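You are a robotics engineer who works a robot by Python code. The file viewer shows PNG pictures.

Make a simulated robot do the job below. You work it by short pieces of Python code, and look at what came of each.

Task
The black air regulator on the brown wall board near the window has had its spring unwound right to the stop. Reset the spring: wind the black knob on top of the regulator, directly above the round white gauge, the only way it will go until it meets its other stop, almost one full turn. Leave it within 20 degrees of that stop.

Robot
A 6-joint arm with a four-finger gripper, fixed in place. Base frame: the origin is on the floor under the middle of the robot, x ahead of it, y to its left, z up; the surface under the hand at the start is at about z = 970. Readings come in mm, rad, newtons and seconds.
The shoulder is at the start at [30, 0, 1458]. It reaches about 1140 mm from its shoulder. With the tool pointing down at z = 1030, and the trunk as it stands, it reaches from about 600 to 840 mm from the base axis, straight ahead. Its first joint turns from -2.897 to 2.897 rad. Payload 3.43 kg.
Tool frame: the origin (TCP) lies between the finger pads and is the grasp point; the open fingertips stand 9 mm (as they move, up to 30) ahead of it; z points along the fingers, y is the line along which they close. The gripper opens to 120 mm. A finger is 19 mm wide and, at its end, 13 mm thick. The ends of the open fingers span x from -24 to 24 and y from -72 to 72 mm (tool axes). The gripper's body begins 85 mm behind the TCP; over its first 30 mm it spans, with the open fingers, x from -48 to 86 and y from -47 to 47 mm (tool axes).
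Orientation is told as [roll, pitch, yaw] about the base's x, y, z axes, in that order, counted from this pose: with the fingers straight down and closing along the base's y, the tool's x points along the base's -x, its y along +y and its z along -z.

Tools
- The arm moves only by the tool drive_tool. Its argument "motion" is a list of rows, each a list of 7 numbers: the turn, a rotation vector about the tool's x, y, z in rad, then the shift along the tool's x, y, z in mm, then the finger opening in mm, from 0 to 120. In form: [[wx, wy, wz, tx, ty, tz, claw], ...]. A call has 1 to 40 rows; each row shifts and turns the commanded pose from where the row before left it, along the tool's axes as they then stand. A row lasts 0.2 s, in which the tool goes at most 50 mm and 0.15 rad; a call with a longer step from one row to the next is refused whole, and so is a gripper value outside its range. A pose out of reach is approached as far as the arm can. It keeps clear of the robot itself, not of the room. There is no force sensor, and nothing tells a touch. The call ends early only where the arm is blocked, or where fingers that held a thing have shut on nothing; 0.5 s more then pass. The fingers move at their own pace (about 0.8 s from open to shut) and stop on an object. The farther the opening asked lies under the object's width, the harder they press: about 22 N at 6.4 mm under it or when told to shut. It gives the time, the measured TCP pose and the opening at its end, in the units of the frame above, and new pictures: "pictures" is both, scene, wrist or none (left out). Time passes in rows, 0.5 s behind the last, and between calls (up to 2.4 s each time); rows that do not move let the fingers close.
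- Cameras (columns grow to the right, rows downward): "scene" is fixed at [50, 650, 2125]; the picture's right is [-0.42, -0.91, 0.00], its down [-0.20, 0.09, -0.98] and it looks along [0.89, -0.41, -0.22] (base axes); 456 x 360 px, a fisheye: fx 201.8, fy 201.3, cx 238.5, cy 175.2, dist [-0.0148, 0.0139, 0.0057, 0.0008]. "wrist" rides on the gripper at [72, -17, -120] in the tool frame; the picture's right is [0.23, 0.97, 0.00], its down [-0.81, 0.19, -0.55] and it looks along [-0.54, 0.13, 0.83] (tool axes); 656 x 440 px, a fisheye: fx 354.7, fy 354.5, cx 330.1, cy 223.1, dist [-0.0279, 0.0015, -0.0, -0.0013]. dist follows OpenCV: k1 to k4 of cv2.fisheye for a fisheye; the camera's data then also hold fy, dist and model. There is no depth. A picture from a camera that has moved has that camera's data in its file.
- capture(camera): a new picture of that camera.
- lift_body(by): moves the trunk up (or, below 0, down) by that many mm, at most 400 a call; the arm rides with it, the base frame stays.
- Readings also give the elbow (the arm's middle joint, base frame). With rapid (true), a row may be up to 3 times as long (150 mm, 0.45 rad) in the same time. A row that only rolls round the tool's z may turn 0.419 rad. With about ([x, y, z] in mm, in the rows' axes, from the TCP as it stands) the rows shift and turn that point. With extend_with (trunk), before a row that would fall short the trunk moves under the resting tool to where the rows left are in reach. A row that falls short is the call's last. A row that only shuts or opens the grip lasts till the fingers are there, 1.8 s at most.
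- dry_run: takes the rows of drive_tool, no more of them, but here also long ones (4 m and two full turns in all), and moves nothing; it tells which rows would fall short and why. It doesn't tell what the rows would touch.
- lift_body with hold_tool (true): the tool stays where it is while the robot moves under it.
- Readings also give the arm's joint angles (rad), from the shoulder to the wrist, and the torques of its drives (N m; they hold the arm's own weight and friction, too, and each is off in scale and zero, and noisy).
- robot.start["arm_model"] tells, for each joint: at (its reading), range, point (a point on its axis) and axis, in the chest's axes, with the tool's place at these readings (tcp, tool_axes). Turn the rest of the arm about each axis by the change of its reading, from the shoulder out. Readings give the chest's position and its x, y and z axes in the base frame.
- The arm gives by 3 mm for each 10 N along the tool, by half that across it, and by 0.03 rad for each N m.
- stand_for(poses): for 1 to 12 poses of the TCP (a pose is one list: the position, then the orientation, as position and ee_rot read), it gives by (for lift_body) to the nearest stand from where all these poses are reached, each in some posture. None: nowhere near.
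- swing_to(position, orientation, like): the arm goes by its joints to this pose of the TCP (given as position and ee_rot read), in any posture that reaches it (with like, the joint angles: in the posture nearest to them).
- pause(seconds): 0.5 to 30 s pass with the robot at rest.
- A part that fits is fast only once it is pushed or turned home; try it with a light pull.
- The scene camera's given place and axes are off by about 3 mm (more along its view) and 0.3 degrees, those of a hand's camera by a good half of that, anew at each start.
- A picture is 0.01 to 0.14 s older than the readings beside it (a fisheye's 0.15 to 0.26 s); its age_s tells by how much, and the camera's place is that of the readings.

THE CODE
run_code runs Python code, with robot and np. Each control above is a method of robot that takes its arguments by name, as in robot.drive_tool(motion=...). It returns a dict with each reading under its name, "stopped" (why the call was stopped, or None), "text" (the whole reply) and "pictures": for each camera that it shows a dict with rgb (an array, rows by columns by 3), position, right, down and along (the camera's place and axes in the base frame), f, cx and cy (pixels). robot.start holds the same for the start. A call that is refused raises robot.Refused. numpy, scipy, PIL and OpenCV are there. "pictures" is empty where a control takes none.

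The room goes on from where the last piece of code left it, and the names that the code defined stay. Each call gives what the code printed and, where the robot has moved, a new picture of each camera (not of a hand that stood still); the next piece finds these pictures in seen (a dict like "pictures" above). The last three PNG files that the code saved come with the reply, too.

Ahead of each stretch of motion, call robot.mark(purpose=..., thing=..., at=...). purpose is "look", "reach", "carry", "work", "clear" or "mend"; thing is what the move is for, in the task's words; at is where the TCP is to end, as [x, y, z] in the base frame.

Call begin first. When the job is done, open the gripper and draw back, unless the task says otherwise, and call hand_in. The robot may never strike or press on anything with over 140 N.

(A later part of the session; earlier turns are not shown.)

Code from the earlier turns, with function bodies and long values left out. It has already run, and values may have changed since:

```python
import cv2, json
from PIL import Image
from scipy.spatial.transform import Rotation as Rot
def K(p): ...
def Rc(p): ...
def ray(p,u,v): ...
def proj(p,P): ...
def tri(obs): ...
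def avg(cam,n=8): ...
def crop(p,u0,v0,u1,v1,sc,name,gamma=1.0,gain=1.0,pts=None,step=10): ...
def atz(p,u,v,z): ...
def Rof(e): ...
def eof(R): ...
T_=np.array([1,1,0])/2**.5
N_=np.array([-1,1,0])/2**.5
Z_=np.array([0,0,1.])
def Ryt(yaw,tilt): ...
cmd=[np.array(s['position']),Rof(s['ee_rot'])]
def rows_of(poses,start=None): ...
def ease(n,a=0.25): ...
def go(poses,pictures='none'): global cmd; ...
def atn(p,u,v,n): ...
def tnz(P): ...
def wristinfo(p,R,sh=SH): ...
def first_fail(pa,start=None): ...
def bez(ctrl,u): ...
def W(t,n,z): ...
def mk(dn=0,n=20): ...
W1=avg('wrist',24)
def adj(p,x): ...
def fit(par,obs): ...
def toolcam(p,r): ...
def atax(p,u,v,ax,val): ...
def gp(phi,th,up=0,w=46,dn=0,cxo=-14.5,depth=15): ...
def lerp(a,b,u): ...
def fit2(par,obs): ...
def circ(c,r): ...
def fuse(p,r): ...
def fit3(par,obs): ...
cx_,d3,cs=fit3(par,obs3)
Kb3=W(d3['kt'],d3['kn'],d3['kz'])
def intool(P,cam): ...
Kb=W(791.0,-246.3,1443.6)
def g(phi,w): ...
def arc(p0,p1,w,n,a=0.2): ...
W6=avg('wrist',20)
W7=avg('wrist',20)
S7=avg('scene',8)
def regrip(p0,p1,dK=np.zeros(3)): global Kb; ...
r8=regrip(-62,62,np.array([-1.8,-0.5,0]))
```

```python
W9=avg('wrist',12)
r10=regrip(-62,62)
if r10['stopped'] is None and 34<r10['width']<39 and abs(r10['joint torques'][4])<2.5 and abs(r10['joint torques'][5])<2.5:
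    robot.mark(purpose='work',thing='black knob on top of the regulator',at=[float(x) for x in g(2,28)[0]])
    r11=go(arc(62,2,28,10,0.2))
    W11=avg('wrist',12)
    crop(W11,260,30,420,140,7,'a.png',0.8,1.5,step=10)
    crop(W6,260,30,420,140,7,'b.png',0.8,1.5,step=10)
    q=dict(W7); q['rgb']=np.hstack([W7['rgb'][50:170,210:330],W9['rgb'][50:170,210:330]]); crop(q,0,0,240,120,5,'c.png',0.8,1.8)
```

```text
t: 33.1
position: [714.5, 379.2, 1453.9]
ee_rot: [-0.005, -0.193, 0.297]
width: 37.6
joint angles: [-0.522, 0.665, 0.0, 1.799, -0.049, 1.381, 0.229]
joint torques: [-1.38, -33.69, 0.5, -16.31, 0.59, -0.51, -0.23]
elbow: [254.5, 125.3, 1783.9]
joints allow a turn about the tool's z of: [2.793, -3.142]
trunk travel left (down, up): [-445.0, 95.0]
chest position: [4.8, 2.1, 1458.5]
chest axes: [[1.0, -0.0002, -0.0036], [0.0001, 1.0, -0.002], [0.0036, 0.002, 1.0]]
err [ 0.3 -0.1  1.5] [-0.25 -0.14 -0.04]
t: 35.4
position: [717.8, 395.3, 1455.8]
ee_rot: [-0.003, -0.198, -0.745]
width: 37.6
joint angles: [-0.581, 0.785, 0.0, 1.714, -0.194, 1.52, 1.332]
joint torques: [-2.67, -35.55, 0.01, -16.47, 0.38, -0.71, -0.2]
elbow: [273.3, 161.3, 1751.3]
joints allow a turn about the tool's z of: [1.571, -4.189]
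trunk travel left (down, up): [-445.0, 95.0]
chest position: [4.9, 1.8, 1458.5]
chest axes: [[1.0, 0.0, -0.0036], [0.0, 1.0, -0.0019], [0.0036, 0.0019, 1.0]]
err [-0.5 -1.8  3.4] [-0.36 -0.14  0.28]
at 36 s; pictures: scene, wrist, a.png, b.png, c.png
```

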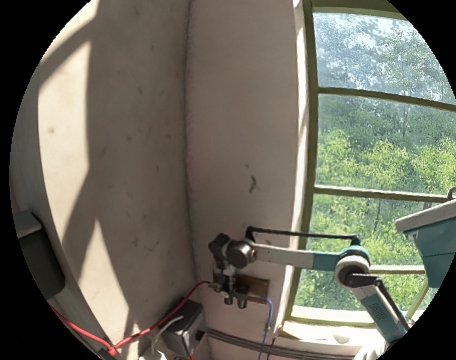

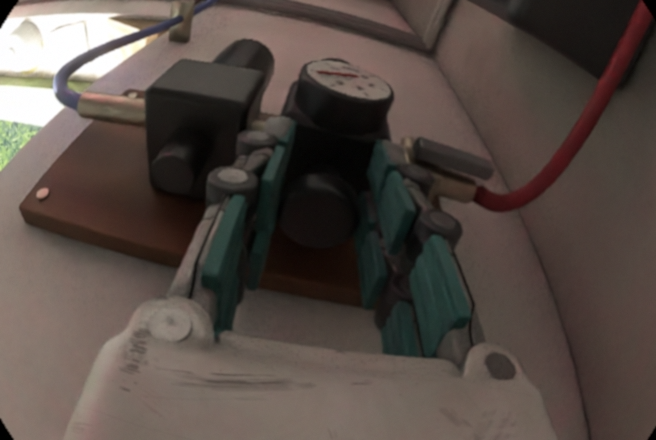

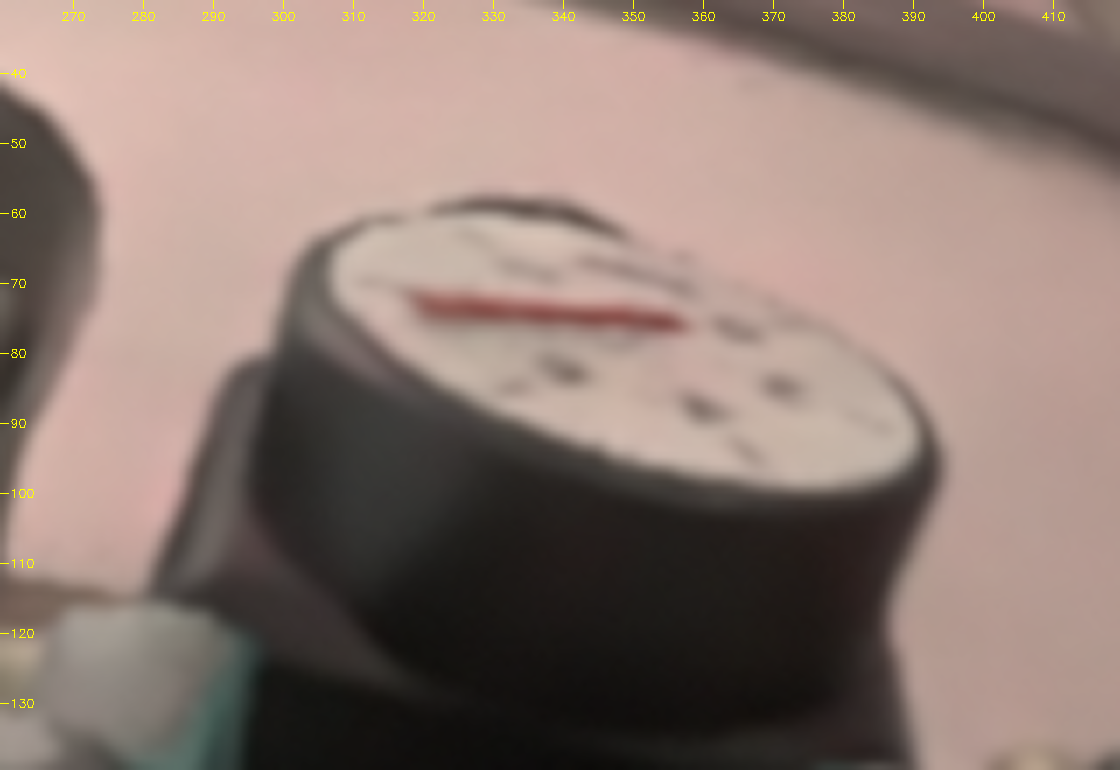

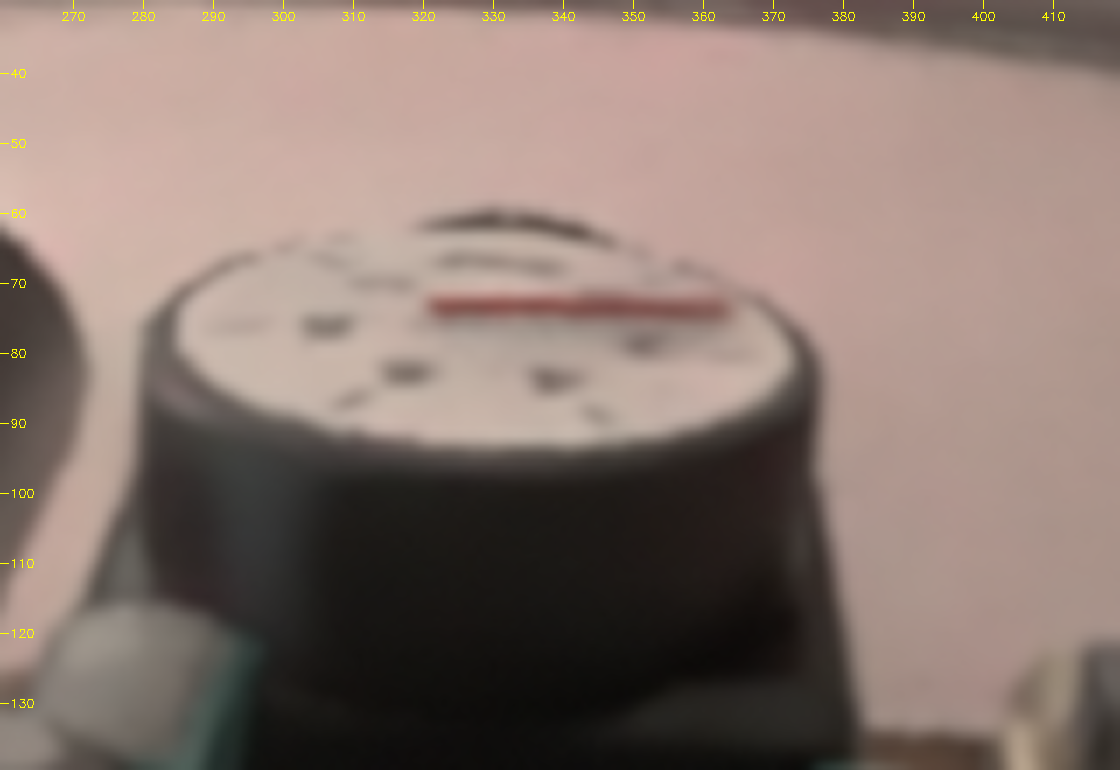

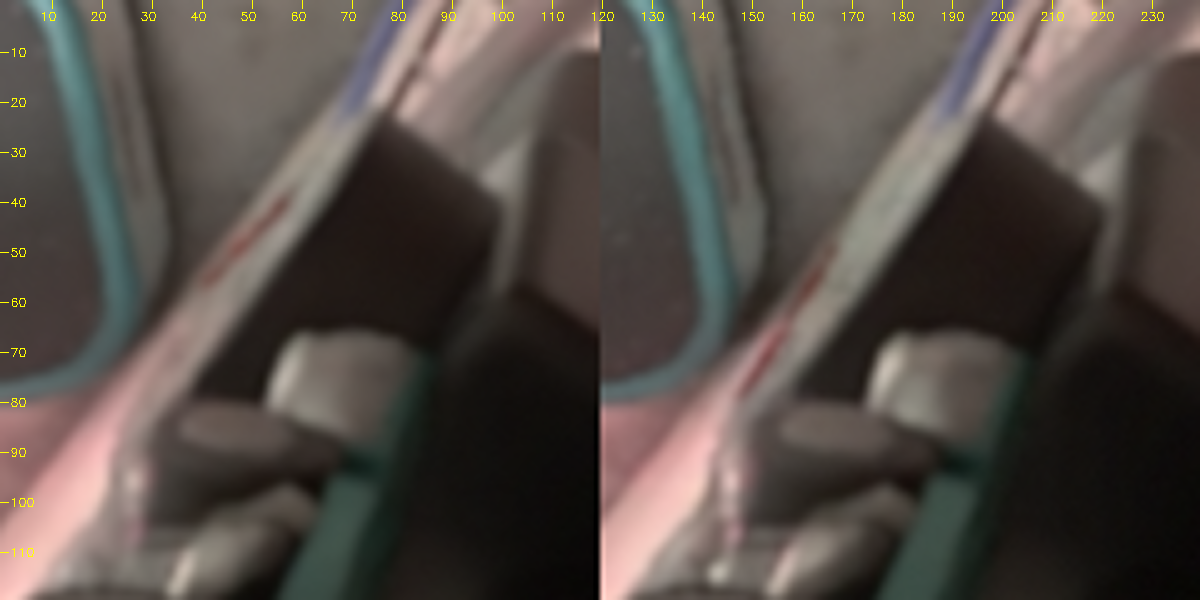

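```python
def needle(p,name=None):
    q=adj(p,cx_[6:12]); a=np.arange(-30,30,0.15); X,Y=np.meshgrid(a,a)
    P=np.outer((790-X).ravel(),T_)+N_*(-195.5)+np.outer((1387-Y).ravel(),Z_)
    uv=proj(q,P).astype(np.float32); im=cv2.remap(p['rgb'].astype(np.float32),uv[:,0].reshape(X.shape),uv[:,1].reshape(X.shape),cv2.INTER_CUBIC)
    red=(im[...,0]-im[...,1])/(im[...,0]+im[...,1]+25); red[np.hypot(X,Y)>24]=0
    w=np.clip(red-0.62*red.max(),0,None); c=np.array([(w*X).sum(),(w*Y).sum()])/w.sum()
    D=np.stack([X-c[0],Y-c[1]]); Cv=np.einsum('ixy,jxy,xy->ij',D,D,w); v=np.linalg.eigh(Cv)[1][:,1]
    if v@c<0: v=-v
    return round(float(np.degrees(np.arctan2(v[0],-v[1]))),1),np.clip(im*1.6,0,255).astype(np.uint8)
o=[needle(p) for p in (W1,W6,W11)]; print([x[0] for x in o]); Image.fromarray(np.hstack([x[1] for x in o])).save('a.png')
```

```text
[-135.2, -99.9, 60.2]
at 36 s; pictures: a.png
```

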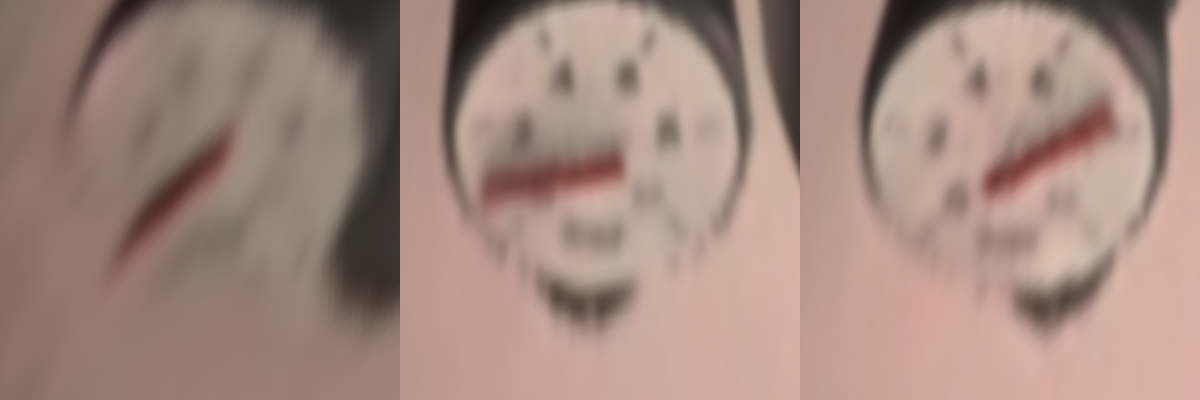

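```python
robot.mark(purpose='work',thing='black knob on top of the regulator',at=[float(x) for x in g(-40,28)[0]])
phi=2; last=60.2; ims=[]; Ws={}
for nxt,n in ((-22,5),(-34,3),(-44,3),(-54,3)):
    r=go(arc(phi,nxt,28,n,0.3)); p=avg('wrist',12); Ws[nxt]=p; ang,im=needle(p); ims.append(im)
    lag=np.degrees(Rot.from_matrix(Rof(r['ee_rot'])@cmd[1].T).as_rotvec())[2]
    print('>>> total',246+62-nxt,'needle',ang,'slope',round((ang-last)/(phi-nxt),2),'t7',r['joint torques'][6],'lag',round(lag,2))
    slow=(ang-last)/(phi-nxt)<0.3; phi=nxt; last=ang
    if r['stopped'] or r['joint torques'][6]>0.2 or lag>0.7 or slow: break
Image.fromarray(np.hstack(ims)).save('a.png')
```

```text
t: 37.5
position: [723.1, 400.9, 1455.1]
ee_rot: [0.004, -0.198, -1.158]
width: 37.0
joint angles: [-0.585, 0.864, 0.0, 1.649, -0.195, 1.597, 1.738]
joint torques: [-1.61, -37.06, -0.09, -18.22, 0.22, -1.05, 0.2]
elbow: [294.3, 173.2, 1728.8]
joints allow a turn about the tool's z of: [1.222, -4.712]
trunk travel left (down, up): [-445.0, 95.0]
chest position: [4.9, 2.0, 1458.5]
chest axes: [[1.0, 0.0, -0.0037], [-0.0001, 1.0, -0.002], [0.0037, 0.002, 1.0]]
err [-1.5 -0.6  2.7] [-0.23 -0.34  0.7 ]
>>> total 330 needle 78.3 slope 0.75 t7 0.2 lag 0.7
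t: 38.7
position: [726.3, 403.4, 1455.0]
ee_rot: [-0.005, -0.194, -1.365]
width: 37.6
joint angles: [-0.578, 0.92, 0.0, 1.602, -0.178, 1.642, 1.939]
joint torques: [-0.05, -38.25, 0.03, -15.38, -0.24, -0.52, 0.38]
elbow: [305.2, 179.8, 1708.2]
joints allow a turn about the tool's z of: [1.047, -4.887]
trunk travel left (down, up): [-445.0, 95.0]
chest position: [4.7, 2.2, 1458.5]
chest axes: [[1.0, 0.0, -0.0035], [0.0, 1.0, -0.0021], [0.0035, 0.0021, 1.0]]
err [-1.9  0.8  2.6] [-0.17  0.25  0.74]
>>> total 342 needle 82.8 slope 0.38 t7 0.38 lag 0.74
at 39 s; pictures: scene, wrist, a.png
```

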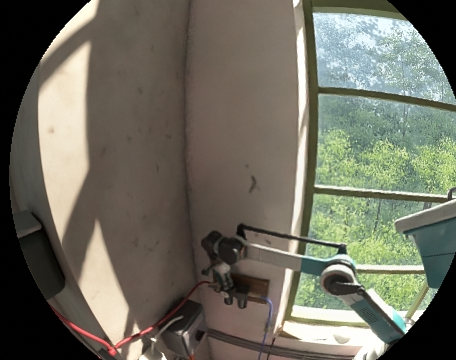

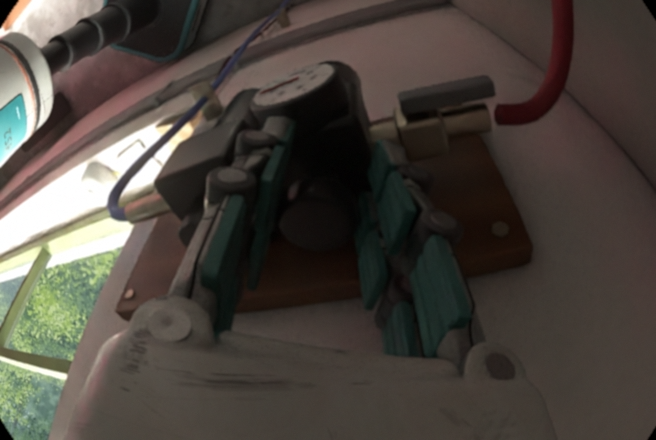

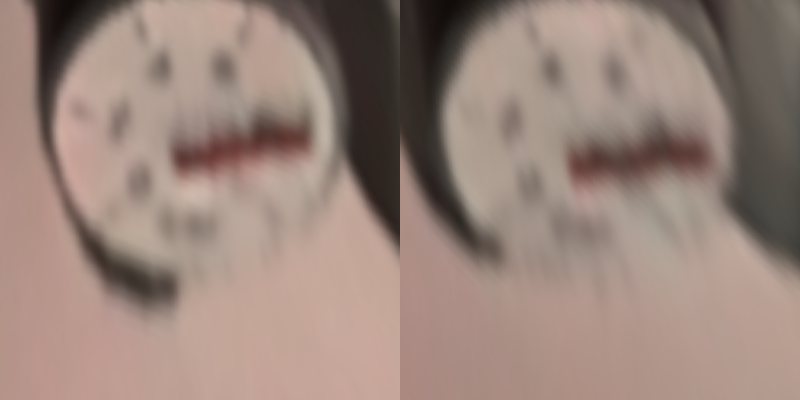

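```python
Ws[-34]=avg('wrist',30)
crop(Ws[-22],240,45,380,130,8,'a.png',0.8,1.8,step=10)
crop(Ws[-34],230,45,370,130,8,'b.png',0.8,2.0,step=10)
def rect(p,n=-195.5):
    q=adj(p,cx_[6:12]); a=np.arange(-30,30,0.1); X,Y=np.meshgrid(a,a)
    P=np.outer((790-X).ravel(),T_)+N_*n+np.outer((1392-Y).ravel(),Z_)
    uv=proj(q,P).astype(np.float32); return cv2.remap(p['rgb'].astype(np.float32),uv[:,0].reshape(X.shape),uv[:,1].reshape(X.shape),cv2.INTER_CUBIC),a
out=[]
for k in (-22,-34):
    im,a=rect(Ws[k]); L=im@[.3,.59,.11]; out.append(np.clip(L/np.percentile(L[150:400,150:450],95)*230,0,255).astype(np.uint8))
    xs=np.arange(-2,16,1.); ys=[]
    for x in xs:
        j=int((x+30)/.1); col=cv2.GaussianBlur(L,(0,0),4)[230:350,j]; ys.append(a[230+col.argmin()])
    print(k,np.round(ys,1),90+np.degrees(np.arctan(np.polyfit(xs,ys,1)[0])),needle(Ws[k])[0])
Image.fromarray(np.hstack(out)).save('c.png')
```

```text
-22 [-1.3 -1.4 -1.6 -1.6 -2.2 -2.5 -2.7 -3.  -3.2 -3.4 -3.9 -4.5 -4.7 -4.7
 -4.5 -4.4 -4.4 -4.4] 77.44490006163872 78.3
-34 [-0.4 -0.9 -1.  -0.9 -0.7 -0.6 -0.9 -0.9 -1.1 -1.7 -2.2 -2.4 -2.5 -2.1
 -2.  -2.  -1.9 -1.7] 84.10213008136387 83.0
at 39 s; pictures: a.png, b.png, c.png
```

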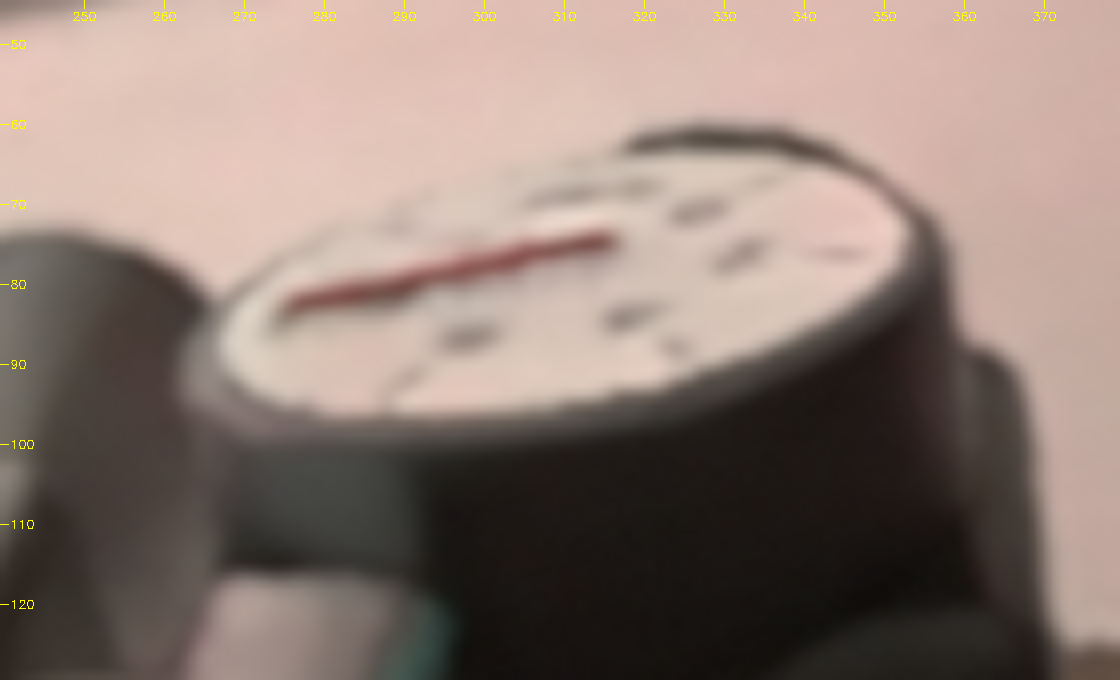

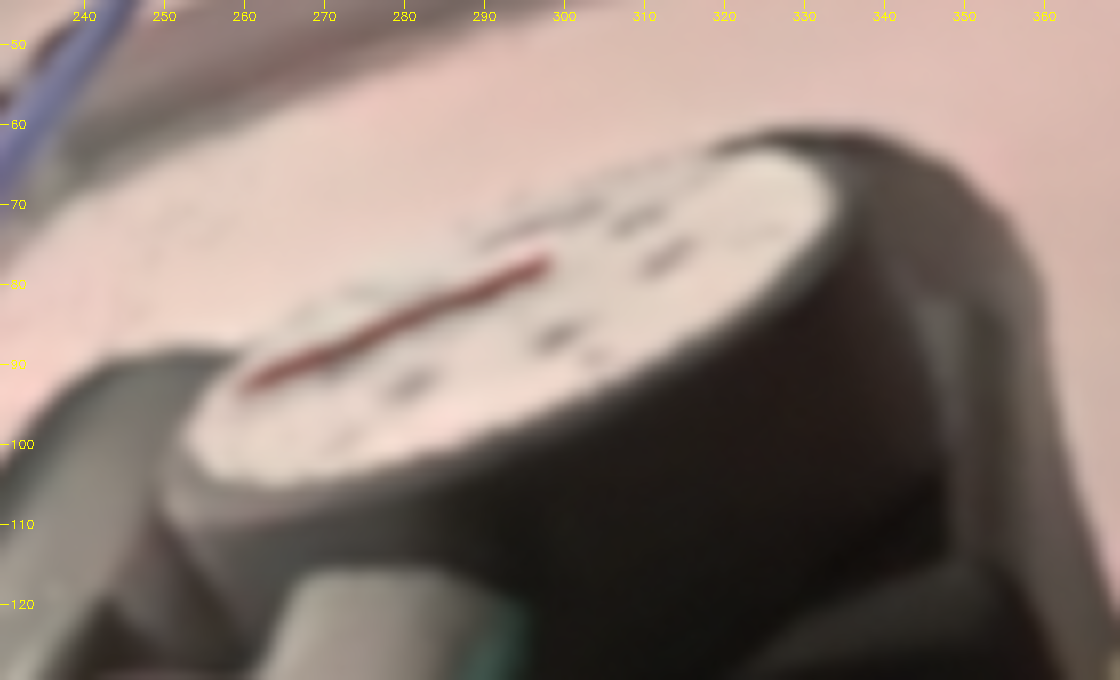

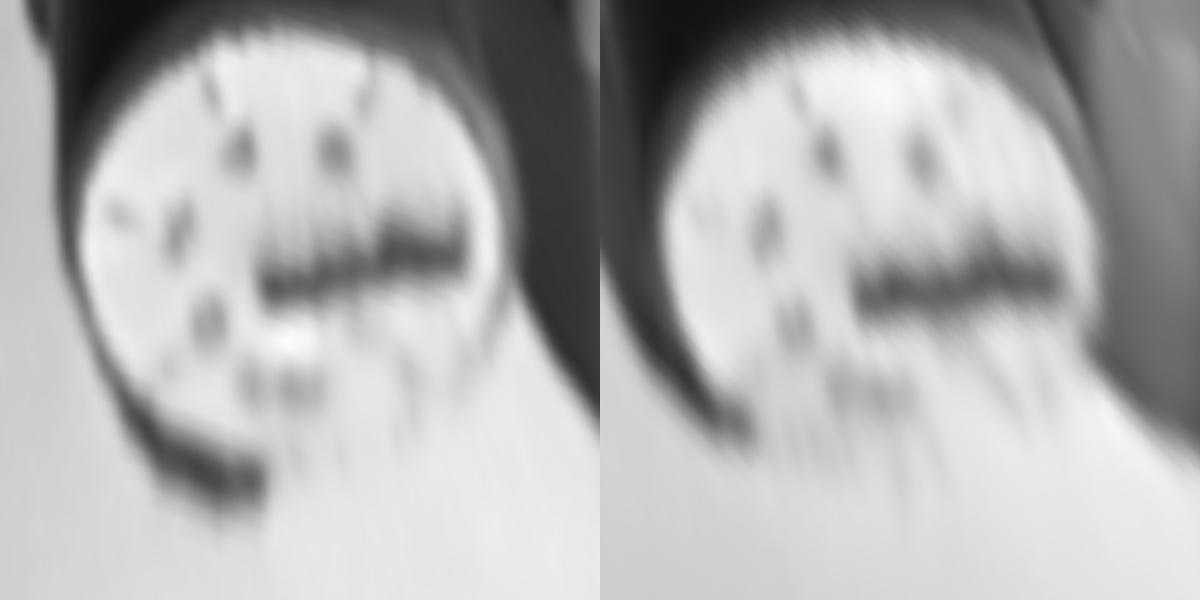

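```python
robot.mark(purpose='work',thing='black knob on top of the regulator',at=[float(x) for x in g(-44,28)[0]])
r=go(arc(-34,-44,28,3,0.3)); Ws[-44]=avg('wrist',30)
print([needle(Ws[k])[0] for k in (-22,-34,-44)])
def show(ps,name):
    out=[]
    for p in ps:
        im,a=rect(p); L=im@[.3,.59,.11]; out.append(cv2.resize(np.clip(im/np.percentile(L[150:400,150:450],95)*220,0,255).astype(np.uint8),(420,420)))
    Image.fromarray(np.hstack(out)).save(name)
show([Ws[k] for k in (-22,-34,-44)],'c.png')
crop(Ws[-44],220,45,360,130,8,'b.png',0.8,2.2,step=10)
```

```text
t: 39.6
position: [729.5, 403.4, 1455.3]
ee_rot: [-0.006, -0.192, -1.533]
width: 37.4
joint angles: [-0.571, 0.958, 0.0, 1.569, -0.164, 1.669, 2.098]
joint torques: [1.18, -38.2, 0.22, -16.07, -0.55, -1.1, 0.39]
elbow: [315.4, 183.1, 1695.9]
joints allow a turn about the tool's z of: [0.873, -5.061]
trunk travel left (down, up): [-445.0, 95.0]
chest position: [4.6, 3.4, 1457.0]
chest axes: [[1.0, 0.0, -0.0033], [0.0, 1.0, -0.0022], [0.0033, 0.0022, 1.0]]
err [-1.9  0.5  2.9] [-0.01  0.34  1.1 ]
[78.3, 83.0, 85.9]
at 40 s; pictures: scene, wrist, c.png, b.png
```

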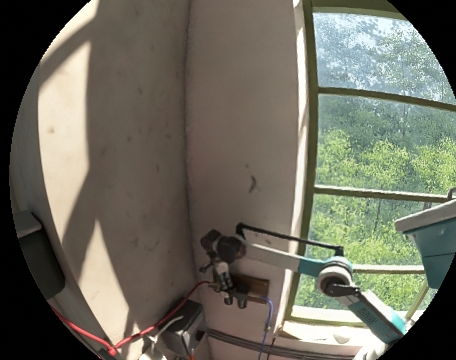

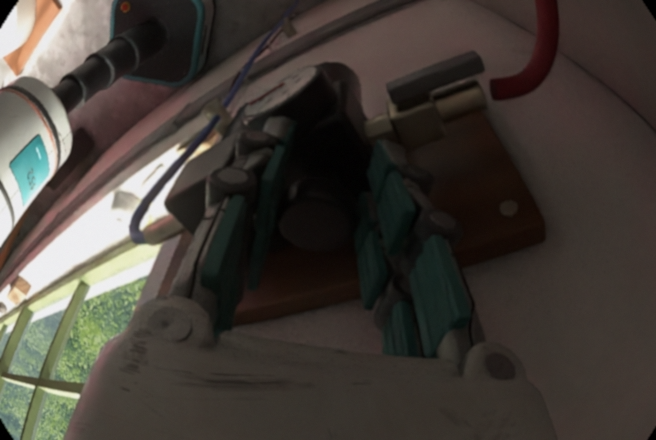

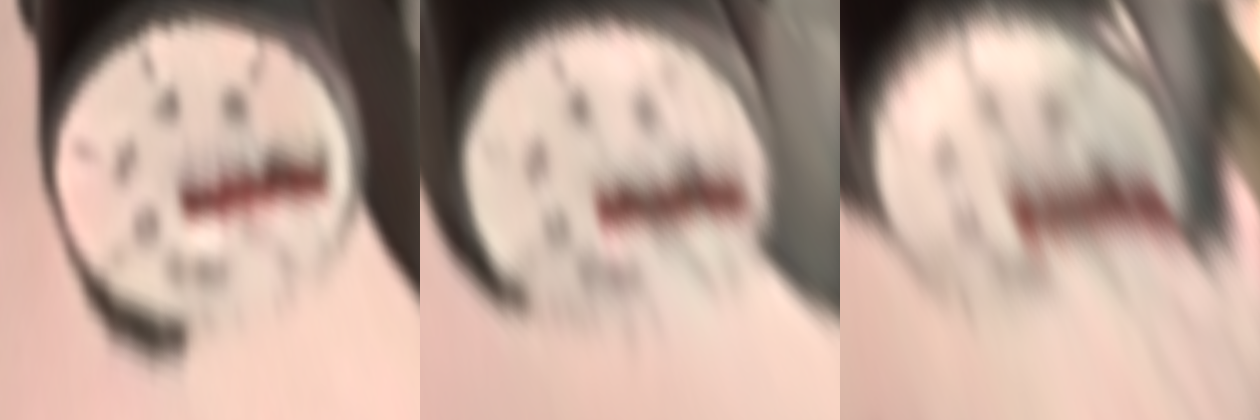

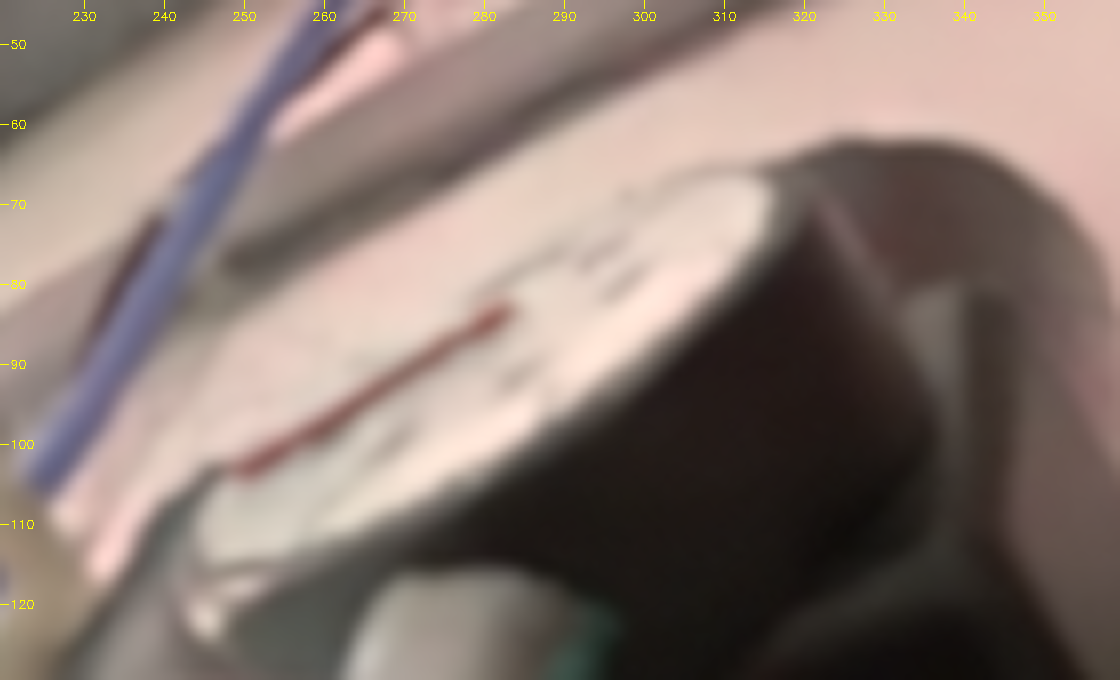

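```python
P0,Rr=cmd
ctrl=[P0,P0+Z_*45,P0+Z_*70+N_*20-T_*15,P0+Z_*85+N_*85-T_*55]
pa=[(P0,Rr,50.)]+[(bez(ctrl,u),Rr,50+50*max(0,(u-0.5)/0.5)) for u in ease(10,0.25)]
ff=first_fail(pa); print(ff,wristinfo(*pa[-1][:2])); assert ff[0] is None
robot.mark(purpose='clear',thing='black knob on top of the regulator',at=[float(x) for x in pa[-1][0]])
r=go(pa); WE=avg('wrist',30); SE=avg('scene',8)
print(needle(WE)[0]); show([Ws[-22],Ws[-34],WE],'c.png')
u,v=proj(WE,W(790,-197,1388))[0].astype(int); crop(WE,u-70,max(0,v-45),u+70,v+85,8,'b.png',0.8,2,step=10)
crop(SE,150,200,300,345,7,'a.png',0.7,1.3,step=10)
```

```text
(None, 'every row is in reach') {'az': np.float64(38.1), 'r': 764, 'z': 1776, 'D': 827, 'up': np.float64(47.7), 'w_tn': array([ 779., -114.])}
t: 42.7
position: [632.8, 423.0, 1542.3]
ee_rot: [0.004, -0.193, -1.553]
width: 100.3
joint angles: [-0.665, 0.712, 0.0, 1.543, -0.159, 1.679, 2.208]
joint torques: [-0.28, -34.82, 0.33, -15.56, -0.29, 0.44, -0.11]
elbow: [244.1, 166.9, 1771.6]
joints allow a turn about the tool's z of: [0.698, -5.061]
trunk travel left (down, up): [-445.0, 95.0]
chest position: [6.6, 3.0, 1458.1]
chest axes: [[1.0, -0.0001, -0.0033], [0.0001, 1.0, -0.0028], [0.0033, 0.0028, 1.0]]
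err [ 0.4 -1.1  4.9] [-0.05 -0.23  0.06]
78.1
at 43 s; pictures: scene, wrist, c.png, b.png, a.png
```

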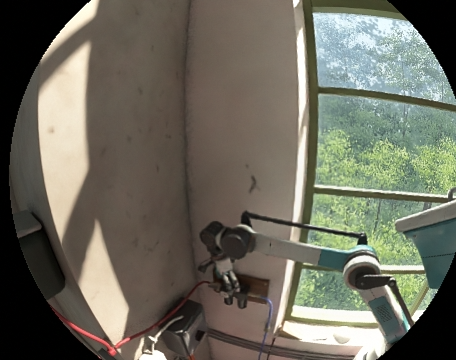

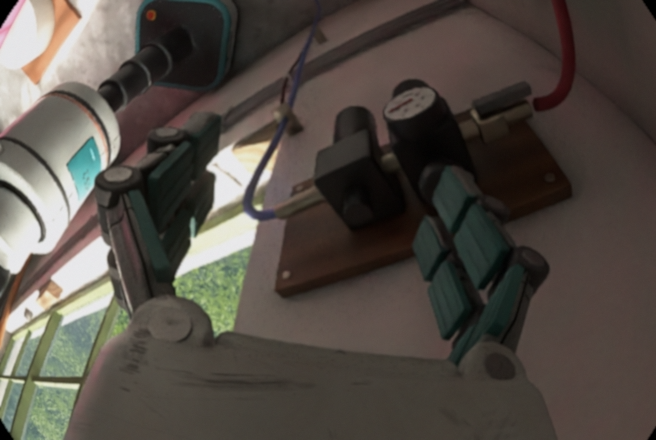

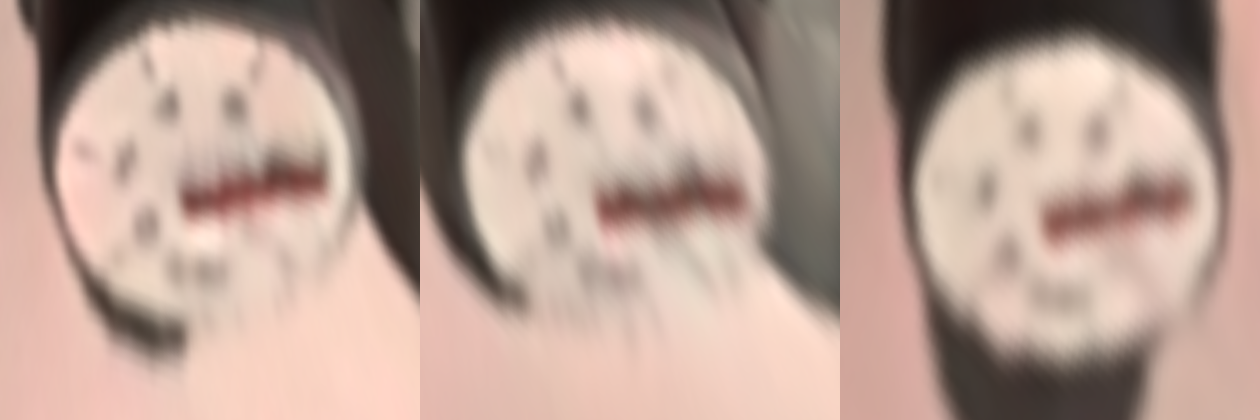

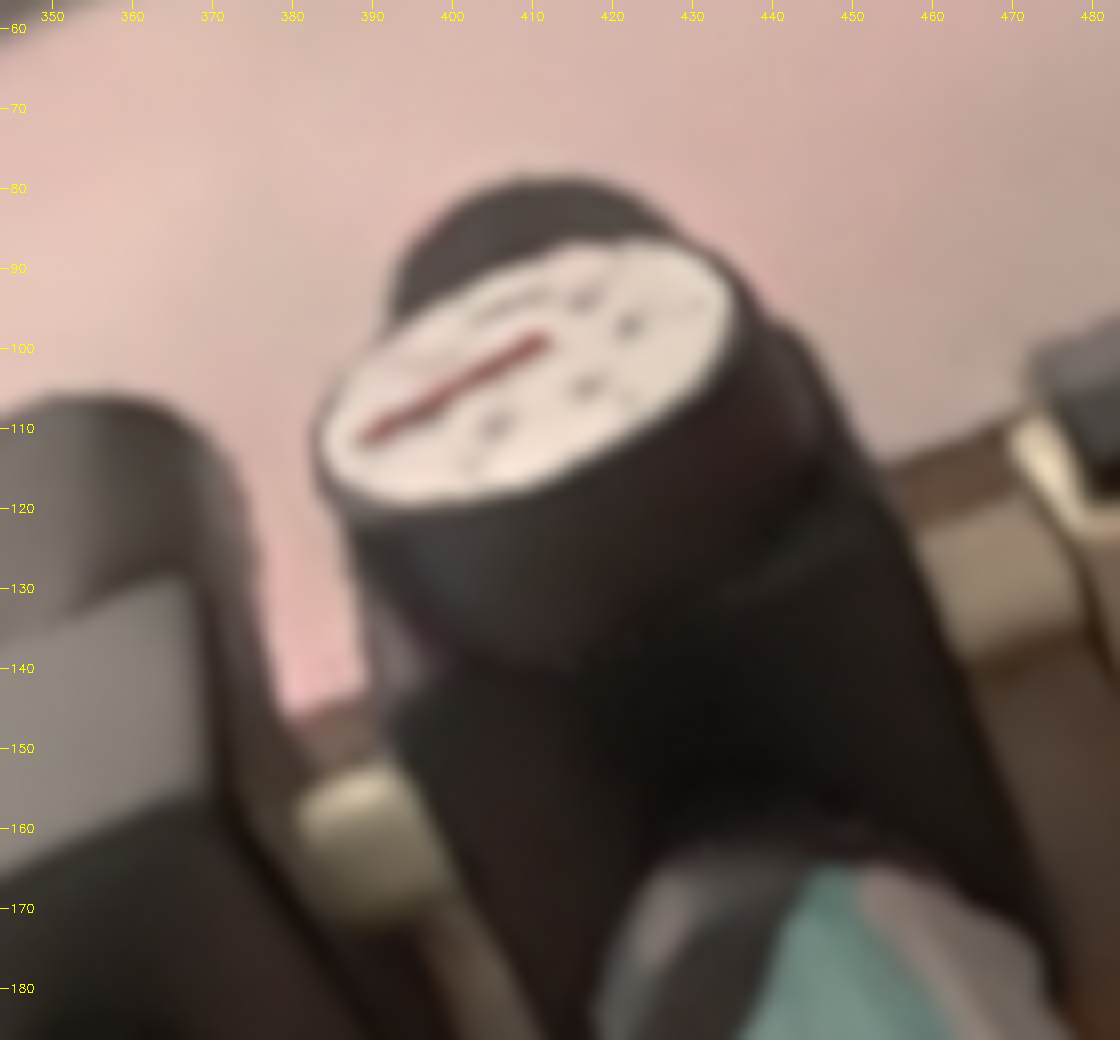

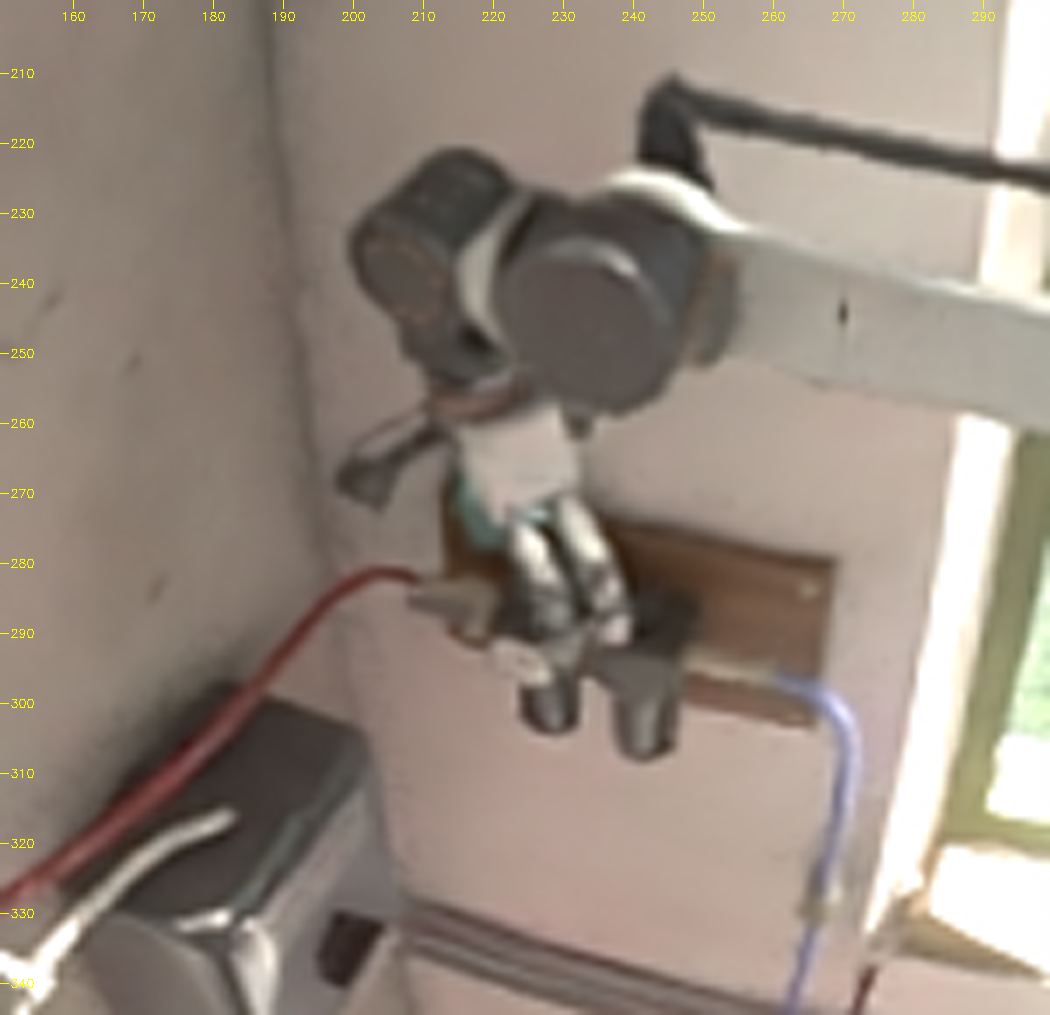

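```python
WF=avg('wrist',30); print(needle(WE)[0],needle(WF)[0],np.linalg.norm(np.array(r['position'])-Kb3))
```

```text
78.1 78.5 143.726139921317
at 43 s; pictures: none, as the robot has not moved
```

Request:
hand_in()

```text
Handed in.
```

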